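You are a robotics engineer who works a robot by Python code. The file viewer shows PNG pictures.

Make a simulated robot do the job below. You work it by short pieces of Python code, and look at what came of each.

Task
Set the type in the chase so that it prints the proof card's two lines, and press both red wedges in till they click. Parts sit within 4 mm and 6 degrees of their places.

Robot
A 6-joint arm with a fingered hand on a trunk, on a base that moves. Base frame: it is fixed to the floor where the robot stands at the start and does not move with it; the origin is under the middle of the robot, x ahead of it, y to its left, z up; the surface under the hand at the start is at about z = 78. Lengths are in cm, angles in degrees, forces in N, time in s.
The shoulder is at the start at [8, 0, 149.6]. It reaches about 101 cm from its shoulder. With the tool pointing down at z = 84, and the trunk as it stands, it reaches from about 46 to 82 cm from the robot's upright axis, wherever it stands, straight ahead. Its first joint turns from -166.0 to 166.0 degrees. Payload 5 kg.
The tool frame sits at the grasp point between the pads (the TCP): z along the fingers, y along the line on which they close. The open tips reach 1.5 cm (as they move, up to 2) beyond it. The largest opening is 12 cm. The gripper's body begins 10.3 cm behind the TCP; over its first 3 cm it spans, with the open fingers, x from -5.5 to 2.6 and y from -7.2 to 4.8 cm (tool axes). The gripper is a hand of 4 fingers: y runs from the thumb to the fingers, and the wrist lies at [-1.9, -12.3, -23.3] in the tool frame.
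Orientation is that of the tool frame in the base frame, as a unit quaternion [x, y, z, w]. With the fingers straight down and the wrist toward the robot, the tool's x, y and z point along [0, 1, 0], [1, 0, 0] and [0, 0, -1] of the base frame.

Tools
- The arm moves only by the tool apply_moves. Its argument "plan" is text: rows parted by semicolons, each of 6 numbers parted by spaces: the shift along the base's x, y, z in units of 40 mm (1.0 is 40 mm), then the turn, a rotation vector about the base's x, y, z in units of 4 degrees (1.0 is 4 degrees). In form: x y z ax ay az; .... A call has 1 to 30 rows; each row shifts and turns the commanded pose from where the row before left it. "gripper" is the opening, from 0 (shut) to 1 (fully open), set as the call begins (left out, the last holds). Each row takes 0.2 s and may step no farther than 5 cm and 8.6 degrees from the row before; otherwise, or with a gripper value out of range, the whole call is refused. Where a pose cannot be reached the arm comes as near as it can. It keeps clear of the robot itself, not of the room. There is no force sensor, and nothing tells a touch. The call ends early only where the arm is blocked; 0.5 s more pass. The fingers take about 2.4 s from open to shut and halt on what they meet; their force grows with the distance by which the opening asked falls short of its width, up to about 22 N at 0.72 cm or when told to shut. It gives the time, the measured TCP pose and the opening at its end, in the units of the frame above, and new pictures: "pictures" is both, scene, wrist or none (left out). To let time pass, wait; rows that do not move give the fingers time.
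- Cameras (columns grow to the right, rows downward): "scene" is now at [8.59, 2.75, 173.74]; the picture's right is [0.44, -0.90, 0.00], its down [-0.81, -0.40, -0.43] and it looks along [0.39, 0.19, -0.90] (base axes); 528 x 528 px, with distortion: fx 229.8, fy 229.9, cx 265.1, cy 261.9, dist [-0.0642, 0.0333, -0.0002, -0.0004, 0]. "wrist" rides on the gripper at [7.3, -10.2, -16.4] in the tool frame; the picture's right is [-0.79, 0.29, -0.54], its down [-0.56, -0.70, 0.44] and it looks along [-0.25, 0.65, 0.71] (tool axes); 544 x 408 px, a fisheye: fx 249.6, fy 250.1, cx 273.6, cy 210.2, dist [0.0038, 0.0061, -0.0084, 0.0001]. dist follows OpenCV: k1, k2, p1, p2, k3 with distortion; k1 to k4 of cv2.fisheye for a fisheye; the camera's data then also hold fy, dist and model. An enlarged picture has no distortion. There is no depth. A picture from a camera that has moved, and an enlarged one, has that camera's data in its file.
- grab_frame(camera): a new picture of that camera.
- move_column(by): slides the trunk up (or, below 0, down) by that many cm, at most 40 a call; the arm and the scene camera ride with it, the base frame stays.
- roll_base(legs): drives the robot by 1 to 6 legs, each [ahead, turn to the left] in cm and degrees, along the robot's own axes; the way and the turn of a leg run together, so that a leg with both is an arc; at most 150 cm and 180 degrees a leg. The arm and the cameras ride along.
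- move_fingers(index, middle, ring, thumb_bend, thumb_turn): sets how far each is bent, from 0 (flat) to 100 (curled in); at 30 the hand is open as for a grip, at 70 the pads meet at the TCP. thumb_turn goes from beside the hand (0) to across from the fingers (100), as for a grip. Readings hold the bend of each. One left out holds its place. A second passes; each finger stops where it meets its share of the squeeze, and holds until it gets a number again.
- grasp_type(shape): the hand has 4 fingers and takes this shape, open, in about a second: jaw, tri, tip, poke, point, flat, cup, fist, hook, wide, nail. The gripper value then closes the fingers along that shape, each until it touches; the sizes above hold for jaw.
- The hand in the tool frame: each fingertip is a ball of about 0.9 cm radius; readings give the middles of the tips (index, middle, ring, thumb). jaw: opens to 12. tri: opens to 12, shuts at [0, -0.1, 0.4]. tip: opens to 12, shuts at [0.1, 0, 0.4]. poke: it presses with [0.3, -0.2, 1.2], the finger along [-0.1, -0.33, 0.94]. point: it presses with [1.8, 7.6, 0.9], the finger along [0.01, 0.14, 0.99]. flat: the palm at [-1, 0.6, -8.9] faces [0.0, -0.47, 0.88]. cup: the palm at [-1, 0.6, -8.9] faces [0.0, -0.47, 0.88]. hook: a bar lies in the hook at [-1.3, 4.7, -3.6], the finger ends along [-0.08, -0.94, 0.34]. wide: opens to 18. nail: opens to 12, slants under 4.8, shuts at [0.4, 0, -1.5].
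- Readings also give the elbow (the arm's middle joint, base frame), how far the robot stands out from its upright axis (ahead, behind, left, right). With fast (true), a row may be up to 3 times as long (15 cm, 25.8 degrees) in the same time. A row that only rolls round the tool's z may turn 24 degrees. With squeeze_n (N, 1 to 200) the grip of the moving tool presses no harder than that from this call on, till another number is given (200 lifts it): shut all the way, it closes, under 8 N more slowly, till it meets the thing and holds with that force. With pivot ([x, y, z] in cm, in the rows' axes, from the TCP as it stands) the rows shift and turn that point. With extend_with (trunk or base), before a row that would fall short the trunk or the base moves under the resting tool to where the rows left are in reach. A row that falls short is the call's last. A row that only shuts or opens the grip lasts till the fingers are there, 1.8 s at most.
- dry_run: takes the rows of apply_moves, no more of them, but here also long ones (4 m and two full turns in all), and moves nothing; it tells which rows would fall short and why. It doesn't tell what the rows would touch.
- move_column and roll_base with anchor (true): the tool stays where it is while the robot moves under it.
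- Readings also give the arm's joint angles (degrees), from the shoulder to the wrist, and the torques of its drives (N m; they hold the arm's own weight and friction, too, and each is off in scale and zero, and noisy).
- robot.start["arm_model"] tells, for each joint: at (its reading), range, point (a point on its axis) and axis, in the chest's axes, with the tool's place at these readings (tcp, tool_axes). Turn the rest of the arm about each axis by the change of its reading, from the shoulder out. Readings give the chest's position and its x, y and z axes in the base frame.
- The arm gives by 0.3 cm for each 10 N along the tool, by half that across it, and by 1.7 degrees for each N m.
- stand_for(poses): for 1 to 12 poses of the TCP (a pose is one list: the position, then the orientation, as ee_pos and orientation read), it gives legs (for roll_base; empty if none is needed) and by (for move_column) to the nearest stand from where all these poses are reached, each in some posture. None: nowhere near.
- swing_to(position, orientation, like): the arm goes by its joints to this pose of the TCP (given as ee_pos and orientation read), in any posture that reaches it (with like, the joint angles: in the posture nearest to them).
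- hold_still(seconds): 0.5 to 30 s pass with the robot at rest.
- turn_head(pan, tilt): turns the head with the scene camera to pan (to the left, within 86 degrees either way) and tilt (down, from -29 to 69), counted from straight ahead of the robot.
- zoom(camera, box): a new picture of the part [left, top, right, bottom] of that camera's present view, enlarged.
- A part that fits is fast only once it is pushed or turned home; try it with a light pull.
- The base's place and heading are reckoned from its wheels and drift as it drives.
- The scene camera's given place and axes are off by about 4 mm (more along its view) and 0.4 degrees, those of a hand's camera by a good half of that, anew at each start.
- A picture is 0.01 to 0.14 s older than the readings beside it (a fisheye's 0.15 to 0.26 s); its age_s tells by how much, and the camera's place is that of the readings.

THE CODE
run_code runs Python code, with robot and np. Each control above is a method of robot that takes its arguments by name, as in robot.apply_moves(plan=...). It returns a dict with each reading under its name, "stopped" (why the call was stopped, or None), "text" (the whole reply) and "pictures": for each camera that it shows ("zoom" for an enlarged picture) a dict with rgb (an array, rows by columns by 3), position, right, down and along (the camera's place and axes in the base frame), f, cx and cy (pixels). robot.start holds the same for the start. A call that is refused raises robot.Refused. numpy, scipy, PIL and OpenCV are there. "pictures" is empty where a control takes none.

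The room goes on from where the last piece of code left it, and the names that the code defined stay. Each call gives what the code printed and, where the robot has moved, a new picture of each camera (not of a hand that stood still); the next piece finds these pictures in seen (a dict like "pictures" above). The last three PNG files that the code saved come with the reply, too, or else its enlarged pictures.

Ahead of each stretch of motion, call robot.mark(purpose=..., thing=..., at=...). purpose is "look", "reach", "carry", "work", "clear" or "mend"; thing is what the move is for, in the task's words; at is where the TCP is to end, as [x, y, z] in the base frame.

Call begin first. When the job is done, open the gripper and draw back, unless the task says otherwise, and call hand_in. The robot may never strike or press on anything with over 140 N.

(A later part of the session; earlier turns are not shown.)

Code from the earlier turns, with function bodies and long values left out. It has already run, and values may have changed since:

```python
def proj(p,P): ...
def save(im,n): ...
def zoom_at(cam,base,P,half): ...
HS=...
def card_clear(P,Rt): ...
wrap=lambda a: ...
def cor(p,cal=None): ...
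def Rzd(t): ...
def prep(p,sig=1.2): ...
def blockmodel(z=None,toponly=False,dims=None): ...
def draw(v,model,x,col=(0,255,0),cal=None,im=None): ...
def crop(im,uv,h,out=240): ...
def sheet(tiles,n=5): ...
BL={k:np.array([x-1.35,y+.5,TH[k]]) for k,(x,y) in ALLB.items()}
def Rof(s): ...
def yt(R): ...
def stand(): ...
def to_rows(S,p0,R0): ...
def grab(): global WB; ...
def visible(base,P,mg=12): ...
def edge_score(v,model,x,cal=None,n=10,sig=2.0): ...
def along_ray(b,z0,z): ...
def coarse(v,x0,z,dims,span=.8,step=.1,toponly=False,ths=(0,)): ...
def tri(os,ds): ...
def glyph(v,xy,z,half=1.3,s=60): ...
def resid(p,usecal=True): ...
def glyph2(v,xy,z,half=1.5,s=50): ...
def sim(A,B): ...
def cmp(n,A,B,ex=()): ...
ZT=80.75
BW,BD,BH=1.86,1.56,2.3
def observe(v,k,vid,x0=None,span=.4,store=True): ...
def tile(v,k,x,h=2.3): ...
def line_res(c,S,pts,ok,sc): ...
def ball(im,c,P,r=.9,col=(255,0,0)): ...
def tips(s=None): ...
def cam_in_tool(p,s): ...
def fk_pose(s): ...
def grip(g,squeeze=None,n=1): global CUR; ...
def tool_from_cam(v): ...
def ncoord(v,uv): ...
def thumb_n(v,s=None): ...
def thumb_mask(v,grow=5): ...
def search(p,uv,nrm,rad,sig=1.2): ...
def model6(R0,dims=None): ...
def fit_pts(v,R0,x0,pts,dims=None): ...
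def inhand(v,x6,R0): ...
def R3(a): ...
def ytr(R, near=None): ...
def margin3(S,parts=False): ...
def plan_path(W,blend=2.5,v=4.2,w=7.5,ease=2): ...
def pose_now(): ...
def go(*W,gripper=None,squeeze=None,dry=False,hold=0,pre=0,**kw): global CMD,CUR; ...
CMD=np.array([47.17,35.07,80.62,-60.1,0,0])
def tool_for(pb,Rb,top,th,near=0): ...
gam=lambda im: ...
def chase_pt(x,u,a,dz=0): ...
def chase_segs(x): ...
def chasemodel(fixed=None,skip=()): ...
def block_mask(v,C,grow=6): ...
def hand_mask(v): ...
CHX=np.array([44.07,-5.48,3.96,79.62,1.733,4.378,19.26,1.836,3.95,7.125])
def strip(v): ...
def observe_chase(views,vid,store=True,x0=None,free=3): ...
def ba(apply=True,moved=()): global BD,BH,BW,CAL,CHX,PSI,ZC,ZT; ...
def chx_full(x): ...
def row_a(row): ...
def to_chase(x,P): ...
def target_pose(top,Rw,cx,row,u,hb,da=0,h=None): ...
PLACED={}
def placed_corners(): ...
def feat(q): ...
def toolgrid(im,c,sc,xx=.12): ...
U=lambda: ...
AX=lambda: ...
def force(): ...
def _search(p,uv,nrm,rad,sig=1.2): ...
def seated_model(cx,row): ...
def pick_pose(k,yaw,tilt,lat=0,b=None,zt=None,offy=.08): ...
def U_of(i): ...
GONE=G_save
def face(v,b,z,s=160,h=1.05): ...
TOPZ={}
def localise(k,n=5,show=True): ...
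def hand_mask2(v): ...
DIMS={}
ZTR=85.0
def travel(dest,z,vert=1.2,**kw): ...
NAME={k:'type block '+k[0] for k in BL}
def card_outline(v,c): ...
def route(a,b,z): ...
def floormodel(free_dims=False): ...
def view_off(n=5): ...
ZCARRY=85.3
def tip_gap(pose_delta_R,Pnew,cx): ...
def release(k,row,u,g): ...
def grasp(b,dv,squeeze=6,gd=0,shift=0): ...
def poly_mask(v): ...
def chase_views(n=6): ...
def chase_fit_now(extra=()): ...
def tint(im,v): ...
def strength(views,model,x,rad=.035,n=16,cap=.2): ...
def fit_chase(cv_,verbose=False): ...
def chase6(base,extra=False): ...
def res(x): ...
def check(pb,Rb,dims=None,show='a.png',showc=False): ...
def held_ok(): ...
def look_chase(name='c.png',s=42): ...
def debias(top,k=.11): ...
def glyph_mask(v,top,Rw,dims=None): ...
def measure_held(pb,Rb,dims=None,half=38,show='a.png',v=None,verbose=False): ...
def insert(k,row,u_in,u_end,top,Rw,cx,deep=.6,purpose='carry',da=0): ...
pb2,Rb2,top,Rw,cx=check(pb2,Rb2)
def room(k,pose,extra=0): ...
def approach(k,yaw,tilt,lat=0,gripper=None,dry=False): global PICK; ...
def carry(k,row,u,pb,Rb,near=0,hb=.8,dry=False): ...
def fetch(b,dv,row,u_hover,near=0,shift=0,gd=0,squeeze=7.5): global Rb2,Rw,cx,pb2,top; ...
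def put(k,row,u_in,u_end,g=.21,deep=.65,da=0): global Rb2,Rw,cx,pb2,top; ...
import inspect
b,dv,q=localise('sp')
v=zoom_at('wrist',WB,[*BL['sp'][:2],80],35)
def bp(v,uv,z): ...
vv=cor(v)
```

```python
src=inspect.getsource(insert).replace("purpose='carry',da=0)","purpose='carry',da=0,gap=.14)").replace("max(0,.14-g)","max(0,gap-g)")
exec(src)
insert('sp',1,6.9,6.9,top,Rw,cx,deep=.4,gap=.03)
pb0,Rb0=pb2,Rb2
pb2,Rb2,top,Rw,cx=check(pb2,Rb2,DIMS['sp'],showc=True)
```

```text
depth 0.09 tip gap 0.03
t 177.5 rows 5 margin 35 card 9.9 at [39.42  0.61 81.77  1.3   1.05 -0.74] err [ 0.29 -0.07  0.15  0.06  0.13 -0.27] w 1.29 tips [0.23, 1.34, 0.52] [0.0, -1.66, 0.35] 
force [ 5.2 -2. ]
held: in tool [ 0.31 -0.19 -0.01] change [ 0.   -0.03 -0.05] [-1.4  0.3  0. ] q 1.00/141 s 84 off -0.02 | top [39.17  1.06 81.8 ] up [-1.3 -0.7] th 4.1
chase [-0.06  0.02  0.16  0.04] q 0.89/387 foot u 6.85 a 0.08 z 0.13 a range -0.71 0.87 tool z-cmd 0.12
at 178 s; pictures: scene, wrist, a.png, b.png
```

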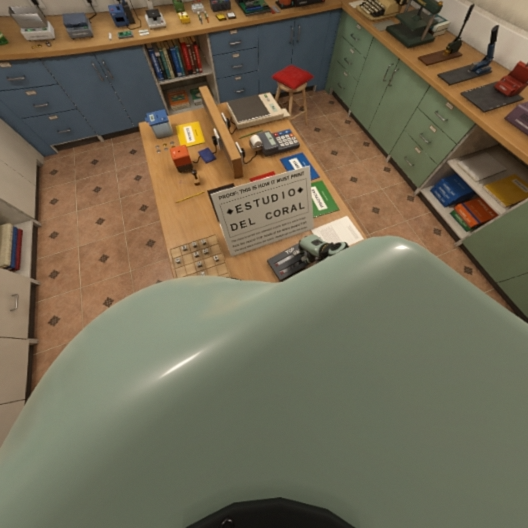

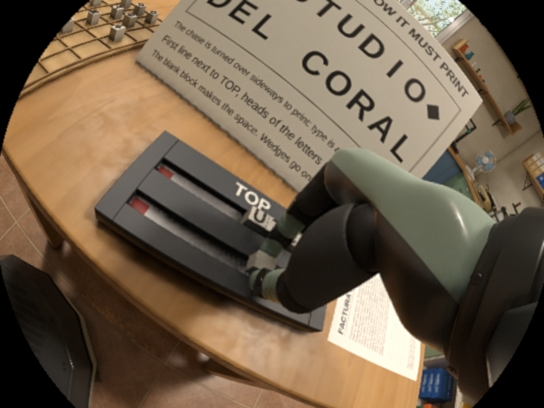

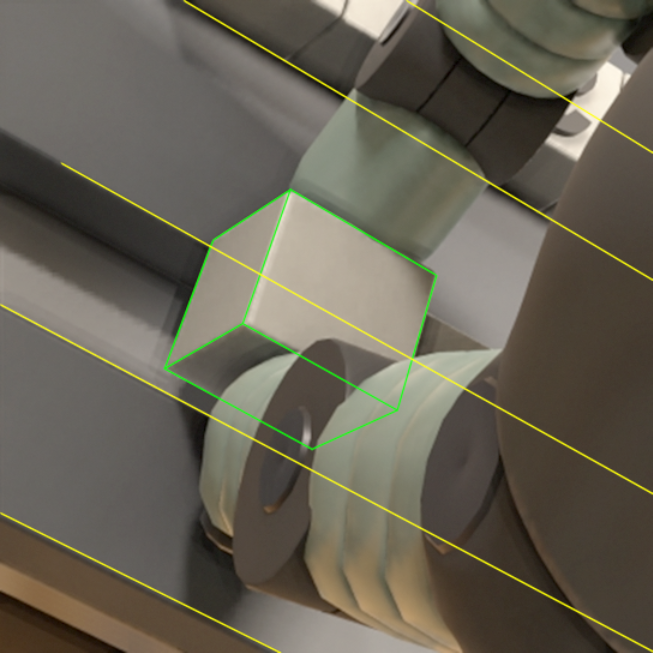

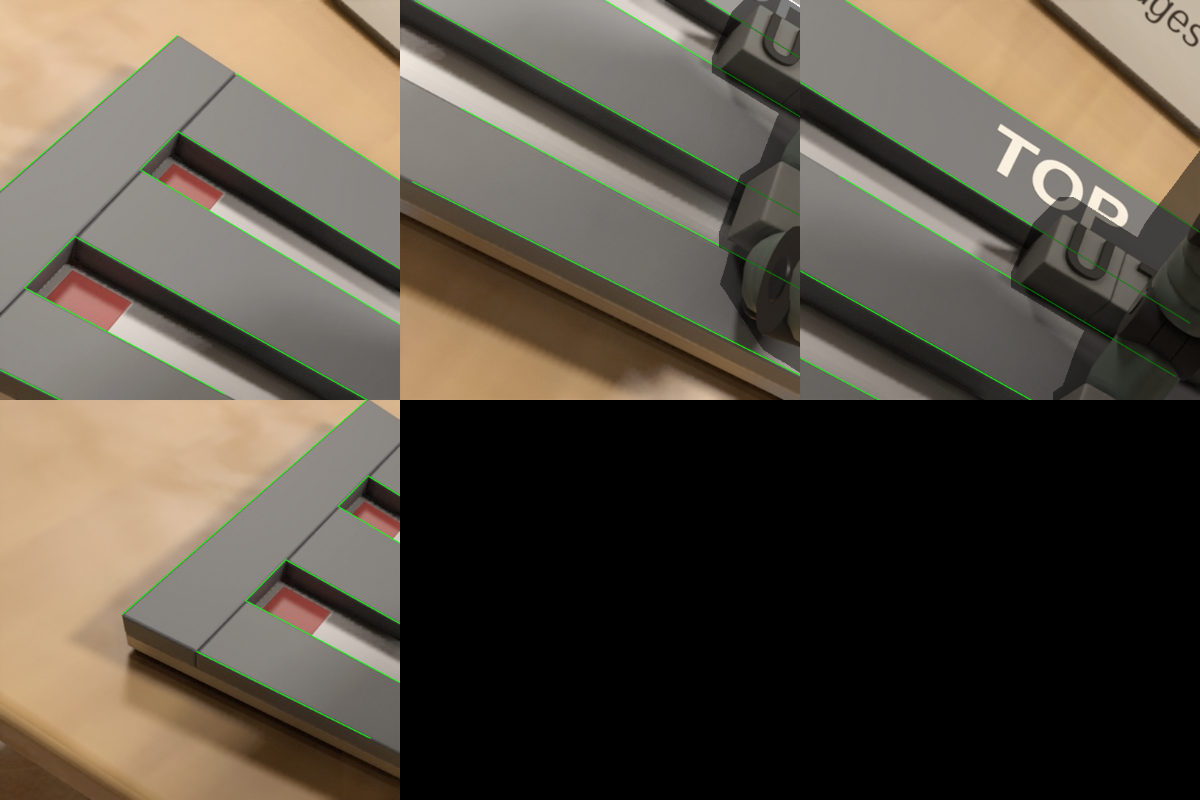

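```python
ea=np.array([np.cos(np.radians(CHX[2])),np.sin(np.radians(CHX[2])),0]); eu=np.array([-ea[1],ea[0],0])
A=CMD.copy(); A[2]+=.35; B=A.copy(); B[:3]-=.15*ea; Cc=CMD.copy(); Cc[:3]-=.15*ea
robot.mark(purpose='mend',thing=NAME['sp'],at=Cc[:3].tolist())
go(A,B,Cc,v=.25,ease=0,blend=.05,hold=2); print(force())
pb2,Rb2,top,Rw,cx=check(pb2,Rb2,DIMS['sp'])
```

```text
t 178.8 rows 6 margin 35 card 10.0 at [39.33  0.7  81.56  1.3   1.13 -0.66] err [ 0.35  0.03 -0.06  0.06  0.21 -0.19] w 1.29 tips [0.23, 1.34, 0.52] [0.0, -1.66, 0.35] 
[-0.7 -3.4]
held: in tool [ 0.31 -0.18  0.02] change [-0.    0.01  0.03] [ 0.5 -0.5 -0.4] q 0.99/141 s 78 off -0.00 | top [39.    0.97 81.57] up [-0.7 -0.2] th 4.3
chase [-0.13 -0.13 -0.09  0.01] q 0.91/379 foot u 6.89 a -0.06 z -0.07 a range -0.85 0.73 tool z-cmd -0.05
at 179 s; pictures: scene, wrist, a.png
```

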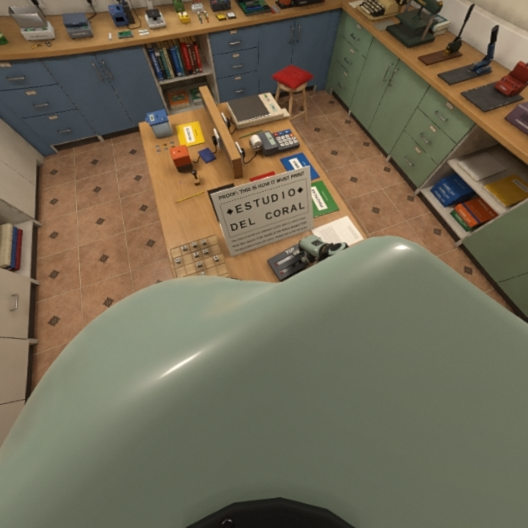

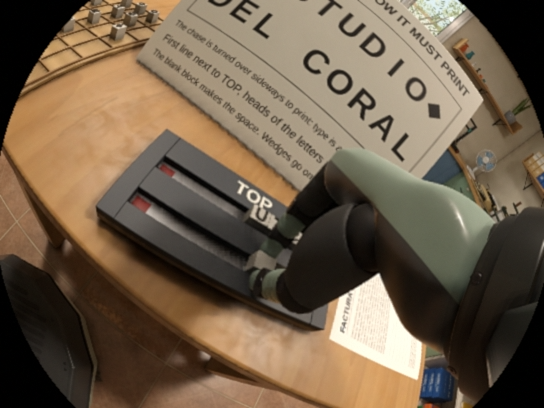

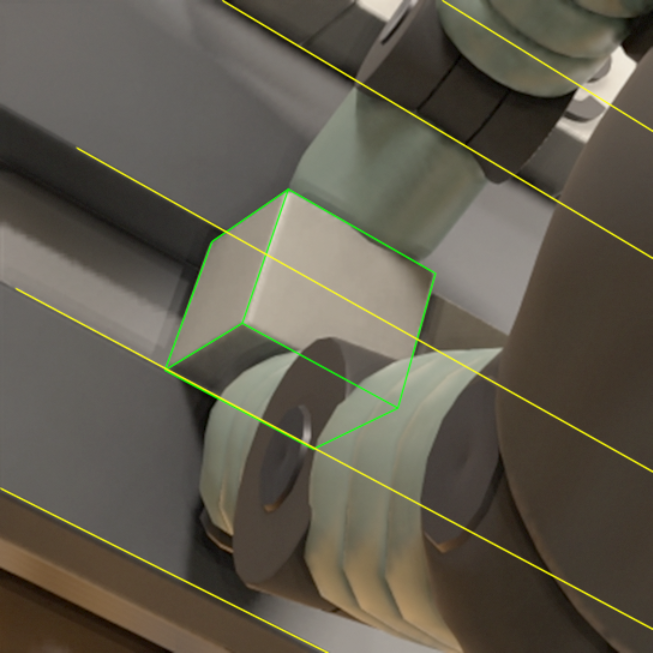

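```python
A=CMD.copy(); A[2]-=.09
robot.mark(purpose='carry',thing=NAME['sp'],at=A[:3].tolist())
go(A,v=.3,ease=0); print(force())
release('sp',1,6.89,.19)
grab(); v=zoom_at('wrist',WB,chase_pt(CHX,6.9,row_a(1),.5),35); save(gam(v['rgb']),'a.png')
for t in (25,20,15,10):
    p=pick_pose('C',-101.7,t); print(t,np.round(p,2),room('C',p), room('C',p,.3))
    try: approach('C',-101.7,t,dry=True)
    except Exception as e: print('ERR',e)
```

```text
t 179.2 rows 1 margin 35 card 10.0 at [39.33  0.68 81.54  1.3   1.13 -0.66] err [ 0.35  0.01  0.01  0.06  0.21 -0.19] w 1.29 tips [0.23, 1.34, 0.52] [0.0, -1.66, 0.35] 
[ 1.5 -0.6]
t 180.7 at [39.32  0.69 81.52  1.3   1.13 -0.66] w 2.65 tips [0.09, 2.05, 0.56] [0.01, -2.32, 0.25] 
25 [  52.03   44.16   80.92 -101.7    25.      0.  ] (-0.62, 'I') (-0.75, 'I')
rows 18 margin 2 card 7.9 every row is in reach
20 [  52.07   44.15   80.95 -101.7    20.      0.  ] (-0.55, 'I') (-0.69, 'I')
rows 18 margin 5 card 7.9 every row is in reach
15 [  52.11   44.14   80.98 -101.7    15.      0.  ] (-0.5, 'I') (-0.64, 'I')
rows 18 margin 7 card 7.9 every row is in reach
10 [  52.16   44.13   81.   -101.7    10.      0.  ] (-0.44, 'I') (-0.59, 'I')
rows 18 margin 10 card 7.9 every row is in reach
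at 181 s; pictures: scene, wrist, a.png
```

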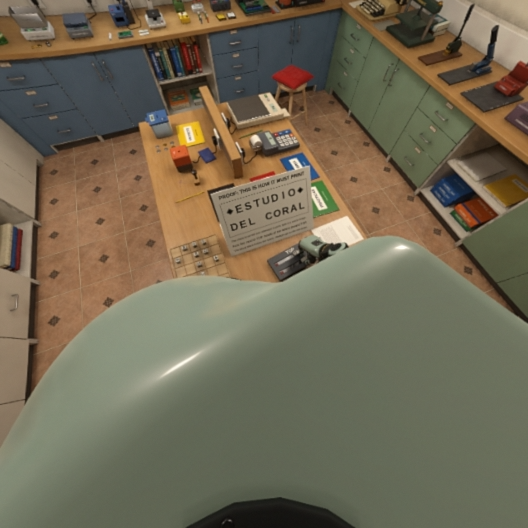

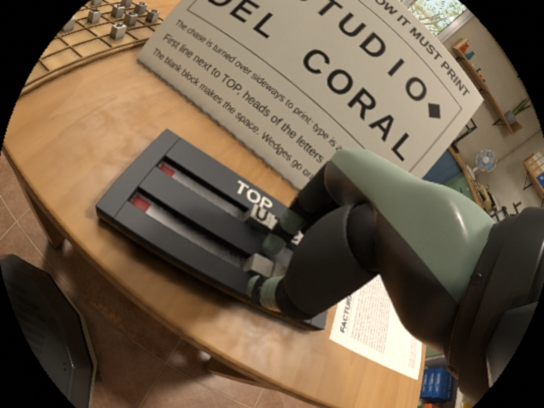

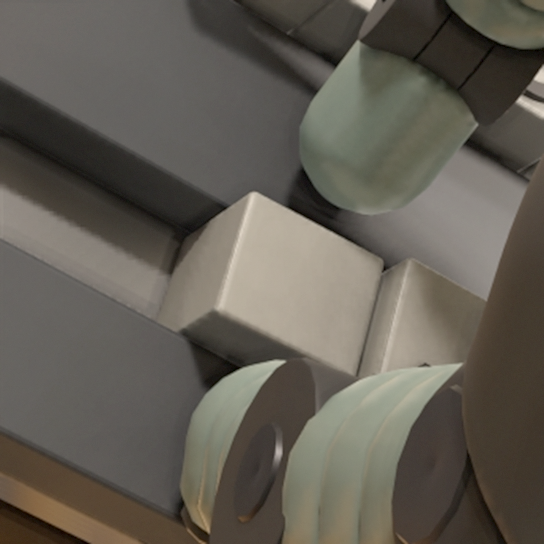

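```python
print(np.round(HS,2))
def roomd(k,pose,extra=0,et=None):
    R=R3(pose[3:])[0]; H=HS.copy(); H[:3,1]+=extra; H[7:10,1]-=extra; X=pose[:3]+H[:,:3]@R.T; out=(9,None)
    for j,b in BL.items():
        if j==k or j in GONE: continue
        L=(X-[b[0],b[1],TOPZ.get(j,ZT+.1)-1.15])@Rzd(b[2]); d=np.linalg.norm(np.maximum(np.abs(L)-[BD/2,BW/2,1.15],0),axis=1)-H[:,3]
        if d.min()<out[0]: out=(round(float(d.min()),2),j,int(d.argmin()))
    return out
for t in (20,10,0,-10,-20):
  for dy in (0,-10,10):
    for sh in (0,-.35):
        p=pick_pose('C',-101.7+dy,t,offy=.0+sh); print(t,dy,sh,roomd('C',p),np.round(margin3(p[None]),0))
```

```text
[[  0.     2.15   0.55   0.95]
 [  0.2    2.7   -0.6    1.2 ]
 [  0.3    3.2   -2.     1.1 ]
 [  0.45   3.8   -3.4    1.25]
 [  0.6    4.4   -4.7    1.2 ]
 [  0.8    4.    -7.     1.3 ]
 [  0.9    3.5   -9.3    1.5 ]
 [  0.    -2.3    0.6    1.  ]
 [  0.    -2.85  -0.5    1.15]
 [  0.1   -3.5   -1.7    1.35]
 [  0.1   -4.    -3.3    1.4 ]
 [  0.1   -4.6   -5.     1.8 ]
 [  0.1   -4.9   -8.     2.1 ]
 [  0.    -4.8  -11.     2.4 ]
 [ -1.2   -0.4   -5.1    0.9 ]
 [ -1.3    1.5   -3.8    1.  ]
 [ -1.4    3.8   -5.     1.1 ]
 [ -3.3   -0.8   -6.3    0.9 ]
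 [ -3.5    1.3   -5.     1.  ]
 [ -3.7    3.6   -5.8    1.1 ]
 [ -4.2    3.    -9.5    1.6 ]
 [ -3.3    2.4  -11.8    2.4 ]
 [  0.4    2.4  -11.8    2.4 ]
 [ -3.3   -1.5  -12.3    2.4 ]
 [ -3.3   -4.8  -13.     2.4 ]
 [ -1.95  -5.   -14.     4.2 ]
 [ -1.95  -8.1  -17.7    4.8 ]
 [ -1.95 -12.3  -23.3    6.  ]
 [  7.3  -10.2  -16.4    2.8 ]
 [  4.5  -10.   -18.     2.5 ]]
20 0 0 (-0.5, 'I', 8) [21.]
20 0 -0.35 (-0.25, 'I', 8) [21.]
20 -10 0 (-0.34, 'I', 8) [15.]
20 -10 -0.35 (-0.1, 'I', 8) [15.]
20 10 0 (-0.59, 'I', 8) [27.]
20 10 -0.35 (-0.34, 'I', 8) [27.]
10 0 0 (-0.39, 'I', 8) [16.]
10 0 -0.35 (-0.14, 'I', 8) [16.]
10 -10 0 (-0.21, 'I', 8) [11.]
10 -10 -0.35 (0.03, 'I', 8) [11.]
10 10 0 (-0.5, 'I', 8) [20.]
10 10 -0.35 (-0.25, 'I', 8) [21.]
0 0 0 (-0.3, 'I', 8) [11.]
0 0 -0.35 (-0.05, 'I', 8) [11.]
0 -10 0 (-0.09, 'I', 8) [8.]
0 -10 -0.35 (0.15, 'I', 8) [8.]
0 10 0 (-0.43, 'I', 8) [15.]
0 10 -0.35 (-0.18, 'I', 8) [15.]
-10 0 0 (-0.22, 'I', 8) [8.]
-10 0 -0.35 (0.04, 'I', 8) [8.]
-10 -10 0 (0.02, 'I', 8) [6.]
-10 -10 -0.35 (0.26, 'I', 8) [6.]
-10 10 0 (-0.38, 'I', 8) [11.]
-10 10 -0.35 (-0.12, 'I', 8) [11.]
-20 0 0 (-0.16, 'I', 8) [7.]
-20 0 -0.35 (0.11, 'I', 8) [7.]
-20 -10 0 (0.13, 'I', 8) [6.]
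-20 -10 -0.35 (0.37, 'I', 8) [6.]
-20 10 0 (-0.35, 'I', 8) [8.]
-20 10 -0.35 (-0.08, 'I', 8) [9.]
at 181 s; pictures: none, as the robot has not moved
```

```python
for t in (20,10,0,-10,-20):
    p=pick_pose('D2',79.2,t,offy=0); print('D2',t,roomd('D2',p),np.round(margin3(p[None]),0))
for k,y in (('I',17.4),('R',53.9),('O1',-0.1),('A',-96.7),('L2',115),('O2',-83.5),('O2',96.5),('d1',-91.7),('d1',88.3),('W1',-9.9),('W2',-75.6),('W2',104.4)):
    print(k,y,[(t,roomd(k,pick_pose(k,y,t,offy=0,zt=TOPZ.get(k,ZT))),float(np.round(margin3(pick_pose(k,y,t)[None])[0]))) for t in (20,10,0,-10,-20)])
```

```text
D2 20 (-0.34, 'R', 1) [14.]
D2 10 (-0.42, 'R', 1) [19.]
D2 0 (-0.48, 'R', 1) [26.]
D2 -10 (-0.52, 'R', 1) [19.]
D2 -20 (-0.53, 'R', 1) [5.]
I 17.4 [(20, (0.45, 'W1', 9), 36.0), (10, (0.49, 'W1', 9), 30.0), (0, (0.57, 'W1', 9), 25.0), (-10, (0.69, 'W1', 9), 23.0), (-20, (0.82, 'W1', 9), 23.0)]
R 53.9 [(20, (-0.26, 'D2', 8), 30.0), (10, (-0.07, 'D2', 8), 26.0), (0, (0.11, 'D2', 8), 12.0), (-10, (0.28, 'D2', 7), -1.0), (-20, (0.28, 'D2', 7), -13.0)]
O1 -0.1 [(20, (0.71, 'F', 9), 29.0), (10, (0.72, 'F', 9), 34.0), (0, (0.72, 'F', 8), 36.0), (-10, (0.69, 'F', 9), 35.0), (-20, (0.59, 'F', 9), 32.0)]
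A -96.7 [(20, (3.58, 'B', 1), 13.0), (10, (3.39, 'B', 1), 7.0), (0, (3.18, 'B', 1), -2.0), (-10, (2.98, 'B', 1), -14.0), (-20, (2.72, 'B', 2), -28.0)]
L2 115 [(20, (0.56, 'R', 8), 9.0), (10, (0.43, 'R', 8), 11.0), (0, (0.3, 'R', 8), 15.0), (-10, (0.16, 'R', 8), 21.0), (-20, (0.02, 'R', 8), 27.0)]
O2 -83.5 [(20, (-0.17, 'O1', 8), 27.0), (10, (-0.23, 'O1', 8), 19.0), (0, (-0.28, 'O1', 8), 8.0), (-10, (-0.3, 'O1', 8), -5.0), (-20, (-0.34, 'O1', 8), -20.0)]
O2 96.5 [(20, (-0.24, 'O1', 1), -46.0), (10, (-0.19, 'O1', 1), -30.0), (0, (-0.17, 'O1', 1), -16.0), (-10, (-0.13, 'O1', 1), -3.0), (-20, (-0.08, 'O1', 1), 7.0)]
d1 -91.7 [(20, (2.57, 'M', 9), 36.0), (10, (2.59, 'M', 9), 29.0), (0, (2.58, 'M', 9), 22.0), (-10, (2.55, 'M', 9), 18.0), (-20, (2.48, 'M', 9), 9.0)]
d1 88.3 [(20, (2.6, 'G', 15), -10.0), (10, (3.16, 'M', 1), 6.0), (0, (3.17, 'M', 1), 20.0), (-10, (3.18, 'M', 1), 27.0), (-20, (3.19, 'M', 1), 33.0)]
W1 -9.9 [(20, (-0.48, 'D2', 7), -3.0), (10, (-0.48, 'D2', 7), -3.0), (0, (-0.48, 'D2', 7), 1.0), (-10, (-0.48, 'D2', 7), 8.0), (-20, (-0.48, 'D2', 7), 18.0)]
W2 -75.6 [(20, (4.02, 'D2', 9), -19.0), (10, (3.8, 'D2', 9), -6.0), (0, (3.55, 'D2', 9), 10.0), (-10, (3.3, 'D2', 9), 16.0), (-20, (3.04, 'D2', 9), 9.0)]
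W2 104.4 [(20, (3.63, 'D2', 1), 1.0), (10, (3.76, 'D2', 1), 3.0), (0, (3.89, 'D2', 1), 7.0), (-10, (4.01, 'D2', 1), 11.0), (-20, (4.12, 'D2', 1), 15.0)]
at 181 s; pictures: none, as the robot has not moved
```

```python
approach('C',-105,-3,dry=True)
approach('C',-105,-3,gripper=.175)
b,dv,q=localise('C'); look_chase()
v=zoom_at('wrist',WB,[52.2,46,80.5],50); save(gam(v['rgb']),'a.png')
```

```text
rows 18 margin 4 card 7.8 every row is in reach
t 184.7 rows 18 margin 4 card 7.8 at [  52.35   44.18   83.12 -104.84   -2.73   -0.36] err [ 0.08  0.15 -0.12  0.16  0.27 -0.36] w 1.98 tips [0.11, 1.83, 0.52] [0.01, -1.96, 0.36] 
view off [-0.13  0.01 -0.04  0.22] q 0.77/463 ['C', 'M', 'd1', 'I', 'G'] | C [  52.37   44.   -100.18] moved [-0.   -0.    1.53] q 0.71/80 | tool-cmd [ 0.11  0.01 -0.04] 0.1
at 185 s; pictures: scene, wrist, p.png, c.png, a.png
```

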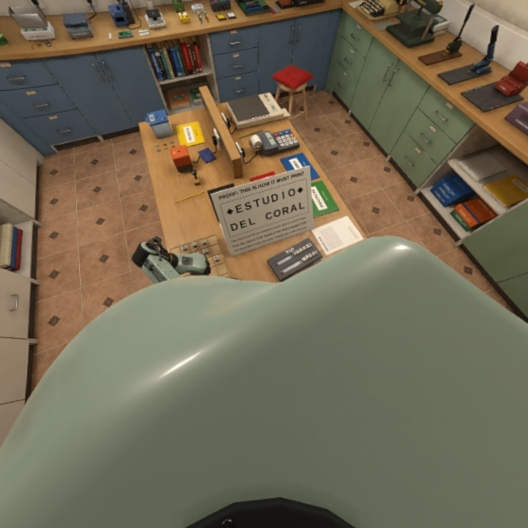

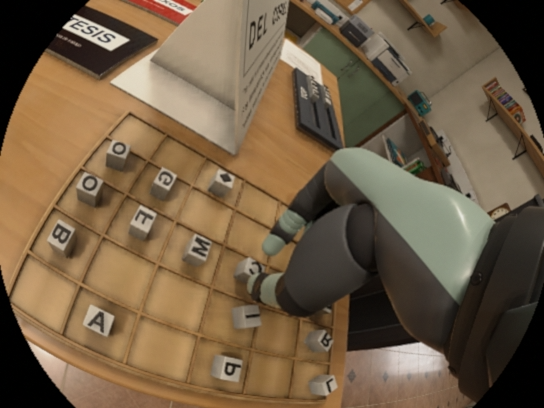

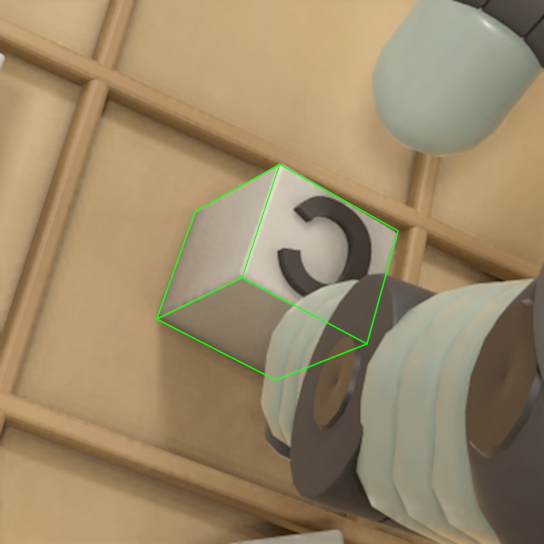

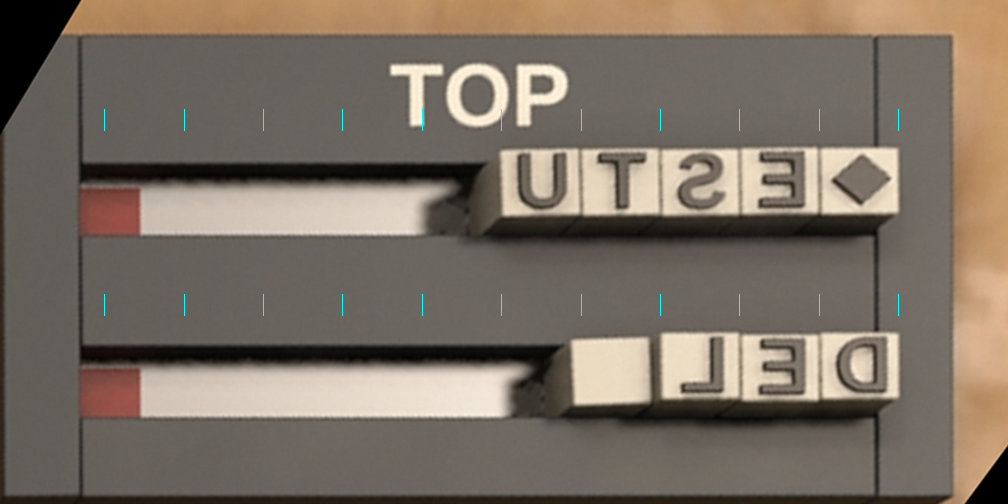

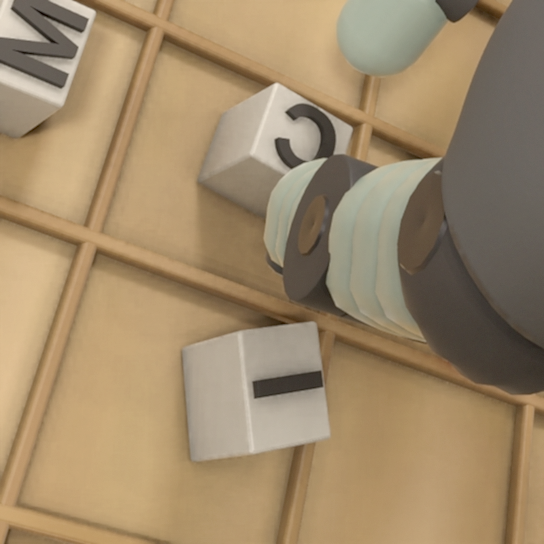

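```python
fetch(b,dv,1,6.9+1.87+.55)
```

```text
t 185.8 rows 3 margin 7 card 11.2 at [  52.35   43.98   80.96 -103.33   -2.86   -0.22] err [ 0.21  0.03 -0.11  0.13  0.14 -0.22] w 1.98 tips [0.11, 1.83, 0.52] [0.01, -1.96, 0.36] 
t 186.7 at [  52.32   43.95   80.95 -103.33   -2.86   -0.22] w 1.11 tips [0.18, 1.3, 0.46] [0.06, -1.65, 0.4] 
held: in tool [ 0.12 -0.17  0.  ] change [-0.06  0.01 -0.04] [-2.  -1.9 -0. ] q 0.96/127 s 51 off 0.02 | top [52.43 44.1  80.91] up [2.3 1.8] th -99.8
t 190.5 rows 18 margin 4 card 8.0 at [39.29  3.45 82.81  1.15 -1.2   1.88] err [ 0.24  0.05 -0.22  0.35 -0.14 -0.1 ] w 1.02 tips [0.18, 1.3, 0.46] [-0.01, -1.63, 0.33] 
held: in tool [ 0.15 -0.15  0.  ] change [0.03 0.01 0.  ] [1.2 0.5 0.8] q 0.99/117 s 58 off 0.02 | top [39.06  3.59 83.05] up [ 1.2 -0.4] th 3.6
chase [-0.11 -0.08  0.21  0.08] q 0.89/336 foot u 9.49 a 0.14 z 0.84 a range -0.66 0.94 tool z-cmd -0.06
at 191 s; pictures: scene, wrist, p.png, a.png
```

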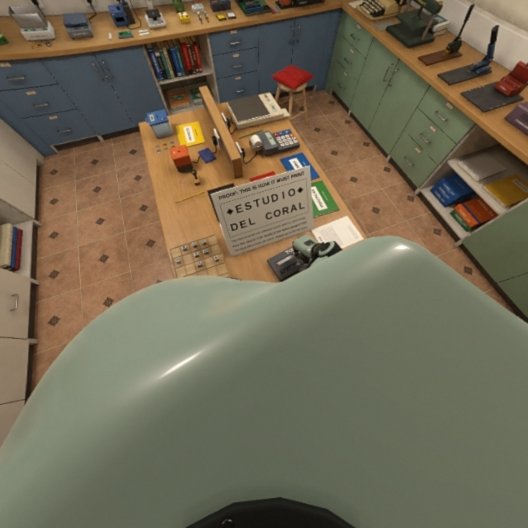

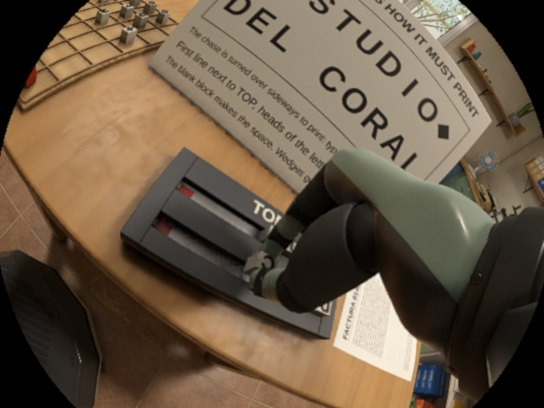

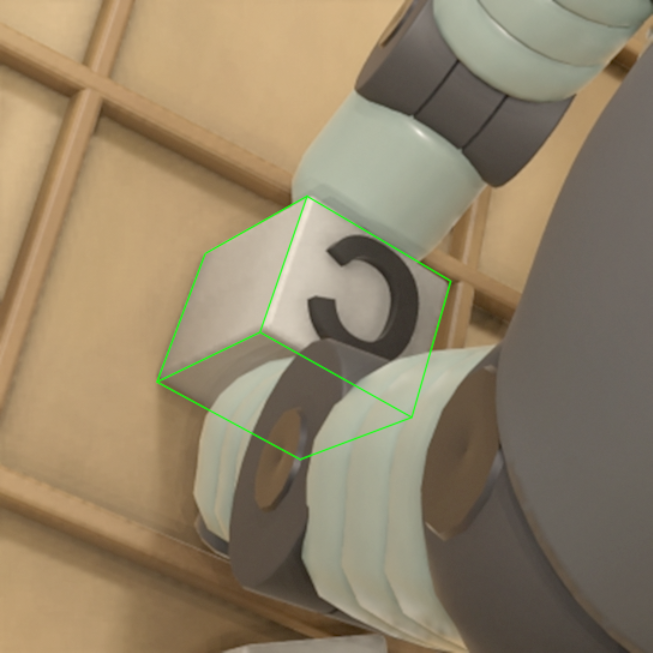

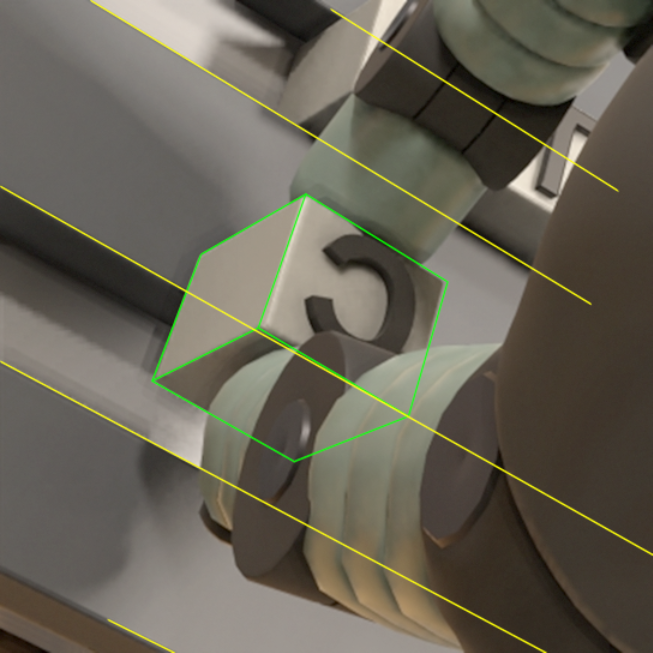

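```python
put('C',1,6.9+1.87+.3,U_of(4),g=.19,da=-.03)
PLACED['sp']=(1,6.73)
approach('O1',-0.1,0,dry=True)
```

```text
depth 0.51 tip gap 0.14
t 192.1 rows 7 margin 35 card 10.3 at [39.19  2.61 81.59  1.63 -1.45  0.67] err [ 0.25  0.11 -0.09  0.11  0.05 -0.12] w 1.05 tips [0.18, 1.3, 0.46] [0.06, -1.66, 0.31] 
force [-1.9 -3.9]
held: in tool [ 0.17 -0.18 -0.02] change [ 0.02 -0.02 -0.02] [0.6 0.7 0.6] q 0.97/112 s 54 off 0.01 | top [38.98  2.86 81.71] up [ 0.5 -0.8] th 3.5
chase [-0.09  0.08  0.07  0.03] q 0.92/382 foot u 8.62 a -0.02 z -0.45 a range -0.82 0.78 tool z-cmd -0.01
foot if unmoved [ 8.57 -4.37 -0.47] turn 1.1
t 193.6 at [39.21  2.58 81.61  1.63 -1.45  0.67] w 2.18 tips [0.11, 2.11, 0.5] [-0.08, -2.26, 0.43] 
rows 18 margin 18 card 3.8 every row is in reach
at 194 s; pictures: scene, wrist, a.png
```

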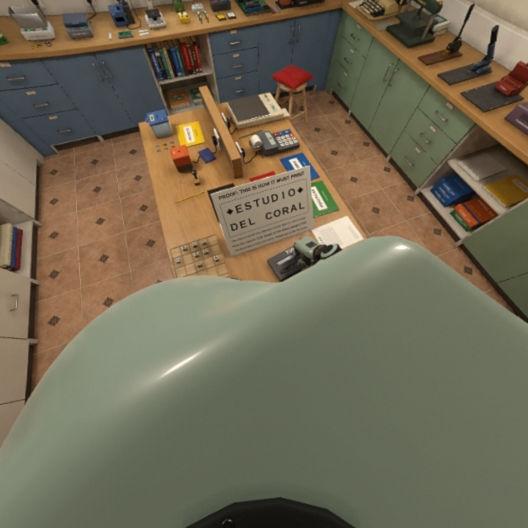

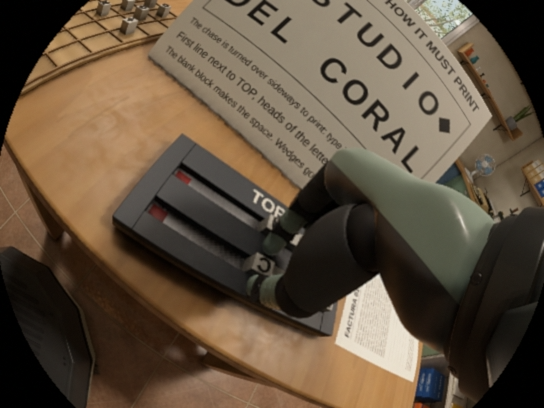

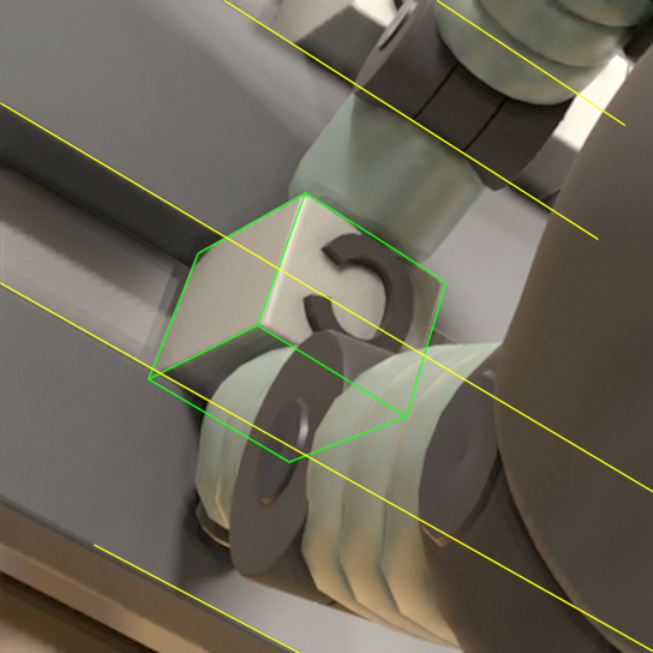

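```python
def roomo(k,pose,ei=-.32,et=-.34):
    R=R3(pose[3:])[0]; H=HS.copy(); H[:3,1]+=ei; H[7:10,1]-=et; X=pose[:3]+H[:,:3]@R.T; out=(9,None)
    for j,b in BL.items():
        if j==k or j in GONE: continue
        L=(X-[b[0],b[1],TOPZ.get(j,ZT+.1)-1.15])@Rzd(b[2]); d=np.linalg.norm(np.maximum(np.abs(L)-[BD/2,BW/2,1.15],0),axis=1)-H[:,3]
        if d.min()<out[0]: out=(round(float(d.min()),2),j,int(d.argmin()))
    return out
for k,y in (('O2',-83.5),('O1',-90.1),('R',53.9),('D2',79.2)):
    print(k,y,[(t,roomo(k,pick_pose(k,y,t,offy=-.06,zt=TOPZ.get(k,ZT))),float(np.round(margin3(pick_pose(k,y,t)[None])[0]))) for t in (20,15,10,5,0)])
for t in (20,15,10): approach('O2',-83.5,t,dry=True)
```

```text
O2 -83.5 [(20, (0.13, 'O1', 8), 27.0), (15, (0.1, 'O1', 8), 23.0), (10, (0.08, 'O1', 8), 19.0), (5, (0.06, 'O1', 8), 14.0), (0, (0.05, 'O1', 8), 8.0)]
O1 -90.1 [(20, (-0.05, 'O2', 1), 17.0), (15, (-0.04, 'O2', 1), 14.0), (10, (-0.04, 'O2', 1), 9.0), (5, (-0.05, 'O2', 1), 4.0), (0, (-0.06, 'O2', 1), -1.0)]
R 53.9 [(20, (-0.16, 'D2', 8), 30.0), (15, (-0.07, 'D2', 8), 33.0), (10, (0.01, 'D2', 8), 26.0), (5, (0.1, 'D2', 8), 19.0), (0, (0.19, 'D2', 8), 12.0)]
D2 79.2 [(20, (-0.23, 'R', 1), 14.0), (15, (-0.26, 'R', 1), 16.0), (10, (-0.29, 'R', 1), 19.0), (5, (-0.32, 'R', 1), 22.0), (0, (-0.35, 'R', 1), 25.0)]
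rows 17 margin 3 card 3.6 every row is in reach
rows 17 margin 5 card 3.6 every row is in reach
rows 18 margin 6 card 3.5 every row is in reach
at 194 s; pictures: scene, wrist
```

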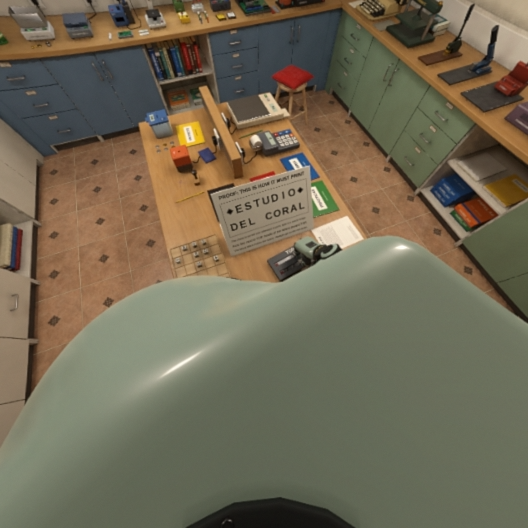

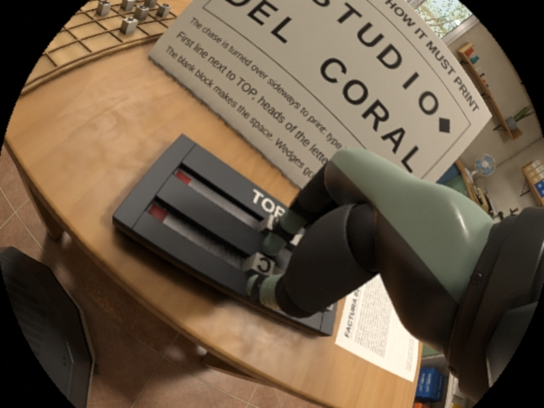

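```python
approach('O2',-83.5,12,gripper=.175)
b,dv,q=localise('O2'); look_chase()
v=zoom_at('wrist',WB,[68,40.2,80.5],50); save(gam(v['rgb']),'a.png')
```

```text
t 197.4 rows 18 margin 5 card 3.5 at [ 67.59  38.31  83.11 -83.21  11.96   0.1 ] err [ 0.2   0.1  -0.08  0.29 -0.04  0.1 ] w 2.03 tips [0.08, 1.99, 0.56] [-0.08, -2.14, 0.46] 
view off [-0.02  0.03 -0.01  0.04] q 0.79/361 ['O2', 'O1', 'F', 'B', 'M'] | O2 [ 67.65  38.18 -82.44] moved [ 0.01 -0.06  1.02] q 0.94/69 | tool-cmd [0.31 0.08 0.  ] 0.2
at 197 s; pictures: scene, wrist, p.png, c.png, a.png
```

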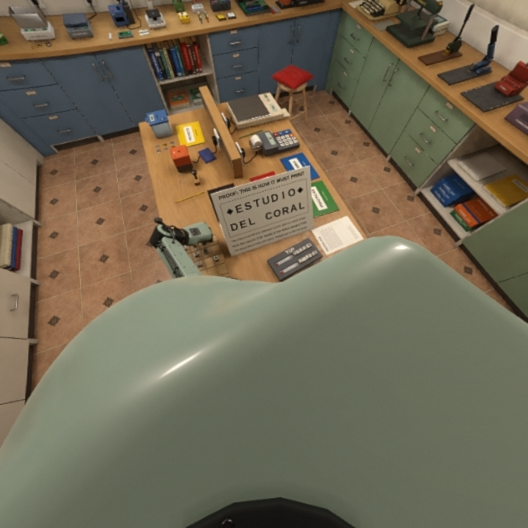

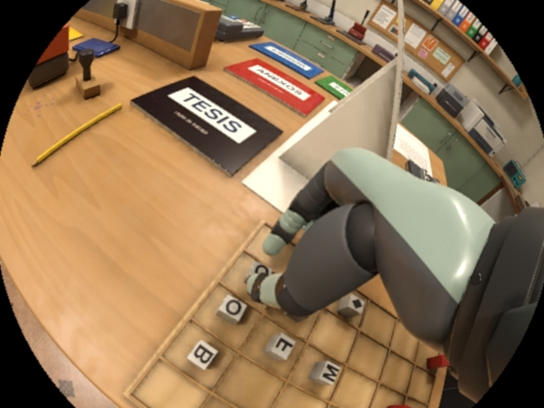

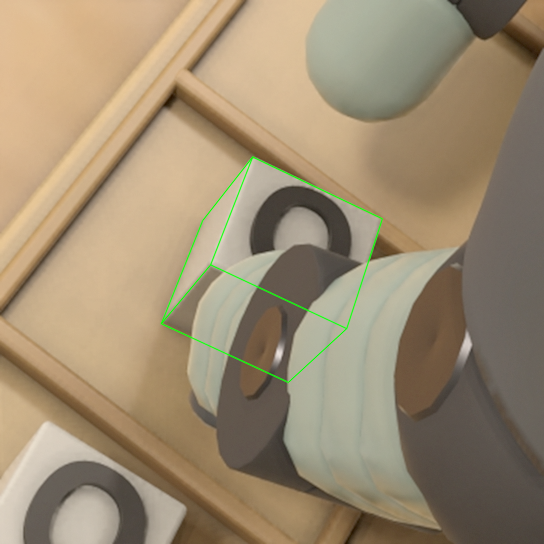

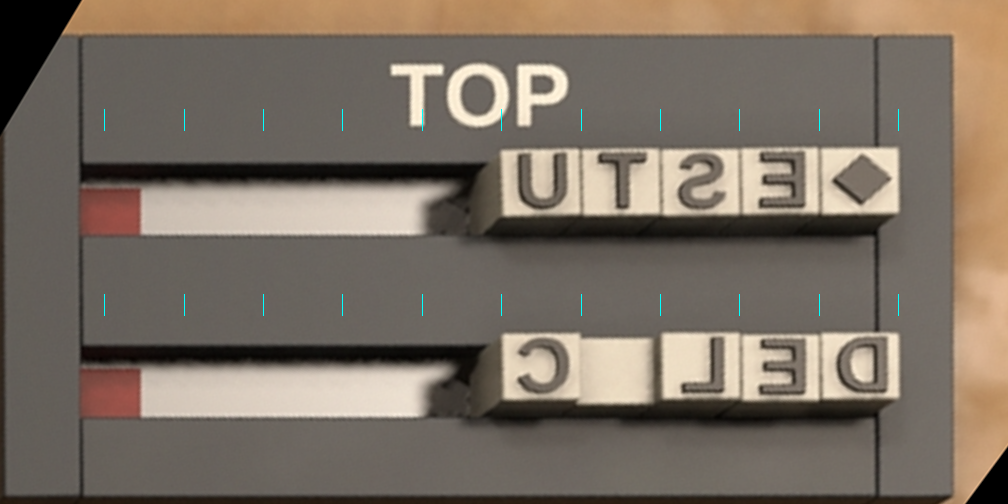

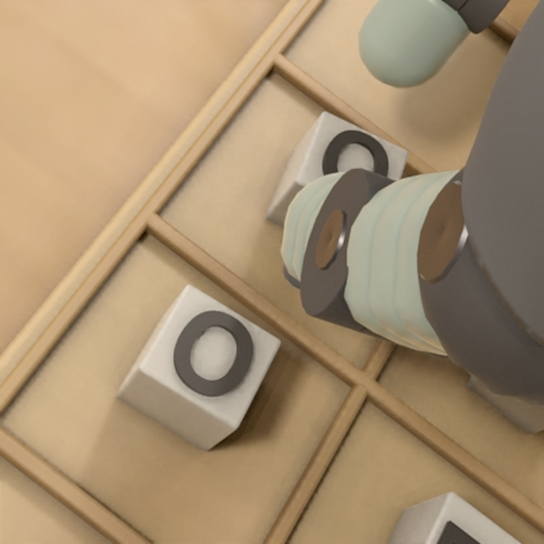

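```python
fetch(b,dv,1,8.6+1.87+.55,shift=-.12)
```

```text
t 198.4 rows 3 margin 22 card 3.8 at [ 67.4   38.12  80.93 -82.38  11.96  -0.11] err [ 0.29  0.24 -0.06  0.1  -0.04 -0.11] w 2.03 tips [0.08, 1.99, 0.56] [-0.08, -2.14, 0.46] 
t 199.7 at [ 67.38  38.13  80.94 -82.4   11.98   0.13] w 1.15 tips [0.26, 1.3, 0.44] [0.03, -1.67, 0.31] 
held: in tool [ 0.36 -0.18 -0.07] change [ 0.07  0.   -0.12] [ 1.9 -1.2 -3.6] q 0.99/126 s 54 off -0.00 | top [67.73 38.12 81.12] up [ 1.4 -1. ] th -78.3
Traceback (most recent call last):
  File "code100", line 15, in fetch
    carry(k,row,u_hover,pb2,Rb2,near,hb=.9); held_ok()
    ~~~~~^^^^^^^^^^^^^^^^^^^^^^^^^^^^^^^^^^
  File "code100", line 9, in carry
    return travel(H,ZCARRY+max(0,h-BH),hold=2,dry=dry,w=8.3)
  File "code66", line 50, in travel
    return go(*W,blend=bl,**kw)
  File "code45", line 43, in go
    assert m.min()>1 and cl.min()>0.3,(m.min(),cl.min())
           ^^^^^^^^^^^^^^^^^^^^^^^^^^
AssertionError: (np.float64(-0.3043806703187748), np.float64(3.2608696849381547))
at 200 s; pictures: scene, wrist, p.png
```

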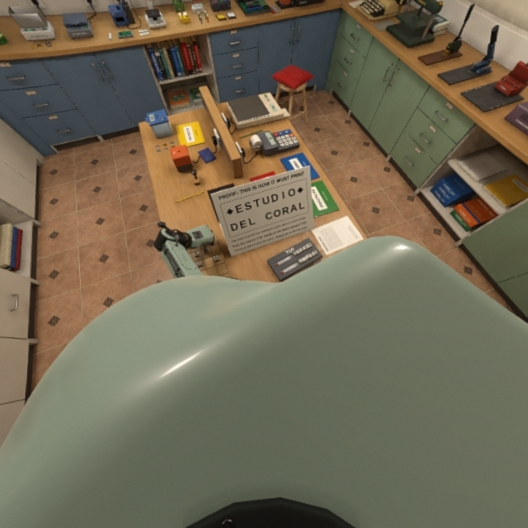

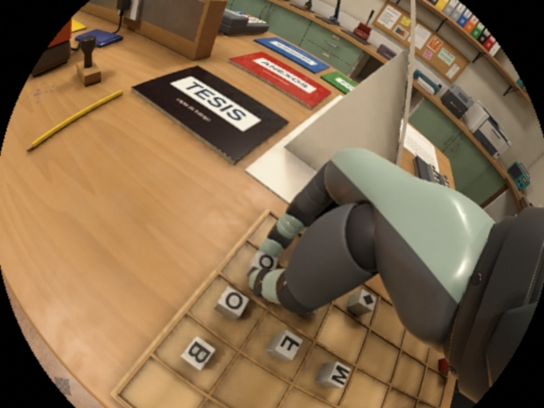

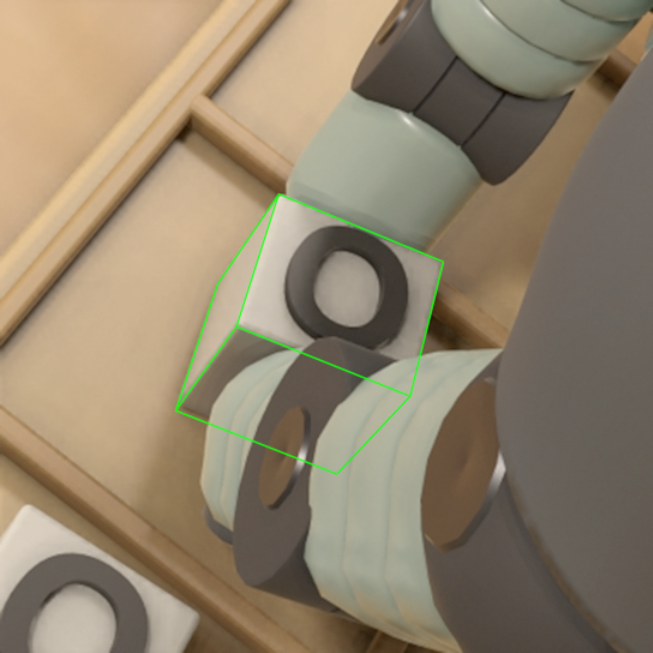

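```python
S=carry('O2',1,8.6+1.87+.55,pb2,Rb2,0,hb=.9,dry=True)
ms,qq=margin3(S,True)
for s,m_ in zip(S,ms): print(np.round(s,1),np.round(m_))
print(ZCARRY,ZTR)
```

```text
rows 17 margin -0 card 3.3 would fall short: row 8, 9, 10, 11, 12, 13, 14 (row 8: the arm would meet the robot's body; short by 3.8 cm and 6.0 degrees; another posture of the arm reaches the last pose; with extend_with the robot looks for a place from which the rows are in reach)
[ 67.1  37.9  82.4 -82.5  12.    0. ] [ 39.  67.  26. 102. 125.  64.]
[ 65.8  37.8  85.1 -80.4  12.   -0. ] [ 35.  73.  38.  93. 126.  68.]
[ 61.7  37.5  85.3 -73.8  12.1  -0.1] [ 37.  81.  55.  70. 128.  66.]
[ 57.6  37.2  85.3 -67.1  12.2  -0.2] [ 40.  89.  71.  48. 130.  63.]
[ 53.5  36.6  85.3 -60.2  12.3  -0.3] [ 44.  96.  85.  27. 132.  59.]
[ 49.9  34.7  85.3 -52.4  12.4  -0.4] [ 51. 109.  96.   8. 138.  52.]
[ 47.5  31.4  85.3 -44.7  12.6  -0.5] [ 59. 129. 102.  -0. 150.  44.]
[ 46.1  27.5  85.3 -37.9  12.7  -0.6] [ 61. 153. 102.   3. 163.  42.]
[ 44.9  23.6  85.3 -31.2  12.8  -0.7] [ 59. 169.  99.  11. 149.  44.]
[ 43.6  19.6  85.3 -24.6  12.9  -0.8] [ 52. 151.  93.  20. 139.  51.]
[ 42.4  15.7  85.3 -17.9  12.9  -0.9] [ 45. 137.  84.  27. 132.  58.]
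[ 41.1  11.8  85.3 -11.3  13.   -1. ] [ 38. 126.  73.  32. 128.  65.]
[39.9  7.8 85.3 -4.6 13.1 -1.1] [ 32. 116.  61.  34. 125.  71.]
[39.   5.1 84.3  0.1 13.2 -1.1] [ 30. 108.  48.  35. 124.  73.]
[38.9  4.9 82.9  0.4 13.2 -1.1] [ 32. 106.  44.  35. 124.  71.]
85.3 85.0
at 200 s; pictures: scene, wrist
```

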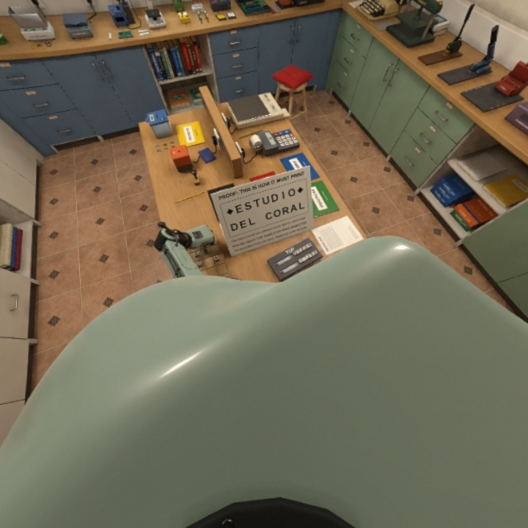

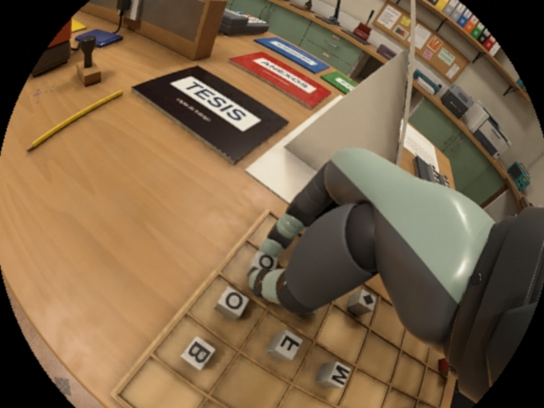

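```python
def travel(dest,z,vert=1.2,**kw):
    a=CMD.copy(); a[2]=max(z,a[2]); b=dest.copy(); b[2]=max(z,b[2]+.01); best=None
    pk={k_:v_ for k_,v_ in kw.items() if k_ in ('v','w','ease')}
    for dt,dy in ((0,0),(-5,0),(-10,0),(-15,0),(-10,-10),(-15,-12),(-20,-12),(5,0),(10,0)):
        W=[]; bl=[]
        if a[2]-CMD[2]>.3: W.append(a); bl.append((max(.2,min(2.,a[2]-max(CMD[2],z-2.))),3.))
        rt=route(a if W else CMD,b,z)
        if not rt and (dt or dy): rt=[(a+b)/2]
        for p in rt: W.append(p+[0,0,0,dy,dt,0]); bl.append((7,7))
        W.append(b); bl.append((3.,max(.01,min(b[2]-dest[2],vert+.6)))); W.append(dest)
        S=plan_path([CMD]+[list(w) for w in W],blend=bl,**pk); m=margin3(S).min(); cl=card_clear(S[:,:3],R3(S[:,3:])).min()
        sc=min(m,6,margin3(np.array([CMD,dest])).min()-1)+min(cl,2)*3
        if best is None or sc>best[0]+.5: best=(sc,W,bl)
    return go(*best[1],blend=best[2],**kw)
S=carry('O2',1,8.6+1.87+.55,pb2,Rb2,0,hb=.9,dry=True); print(np.round(S[:,3:5].T,0))
```

```text
rows 17 margin 6 card 3.3 every row is in reach
[[-82. -81. -77. -73. -69. -62. -54. -46. -38. -30. -22. -14.  -6.   0.   0.]
 [ 12.  11.   8.   4.   1.  -0.   0.   2.   4.   6.   8.  10.  12.  13.  13.]]
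at 200 s; pictures: scene, wrist
```

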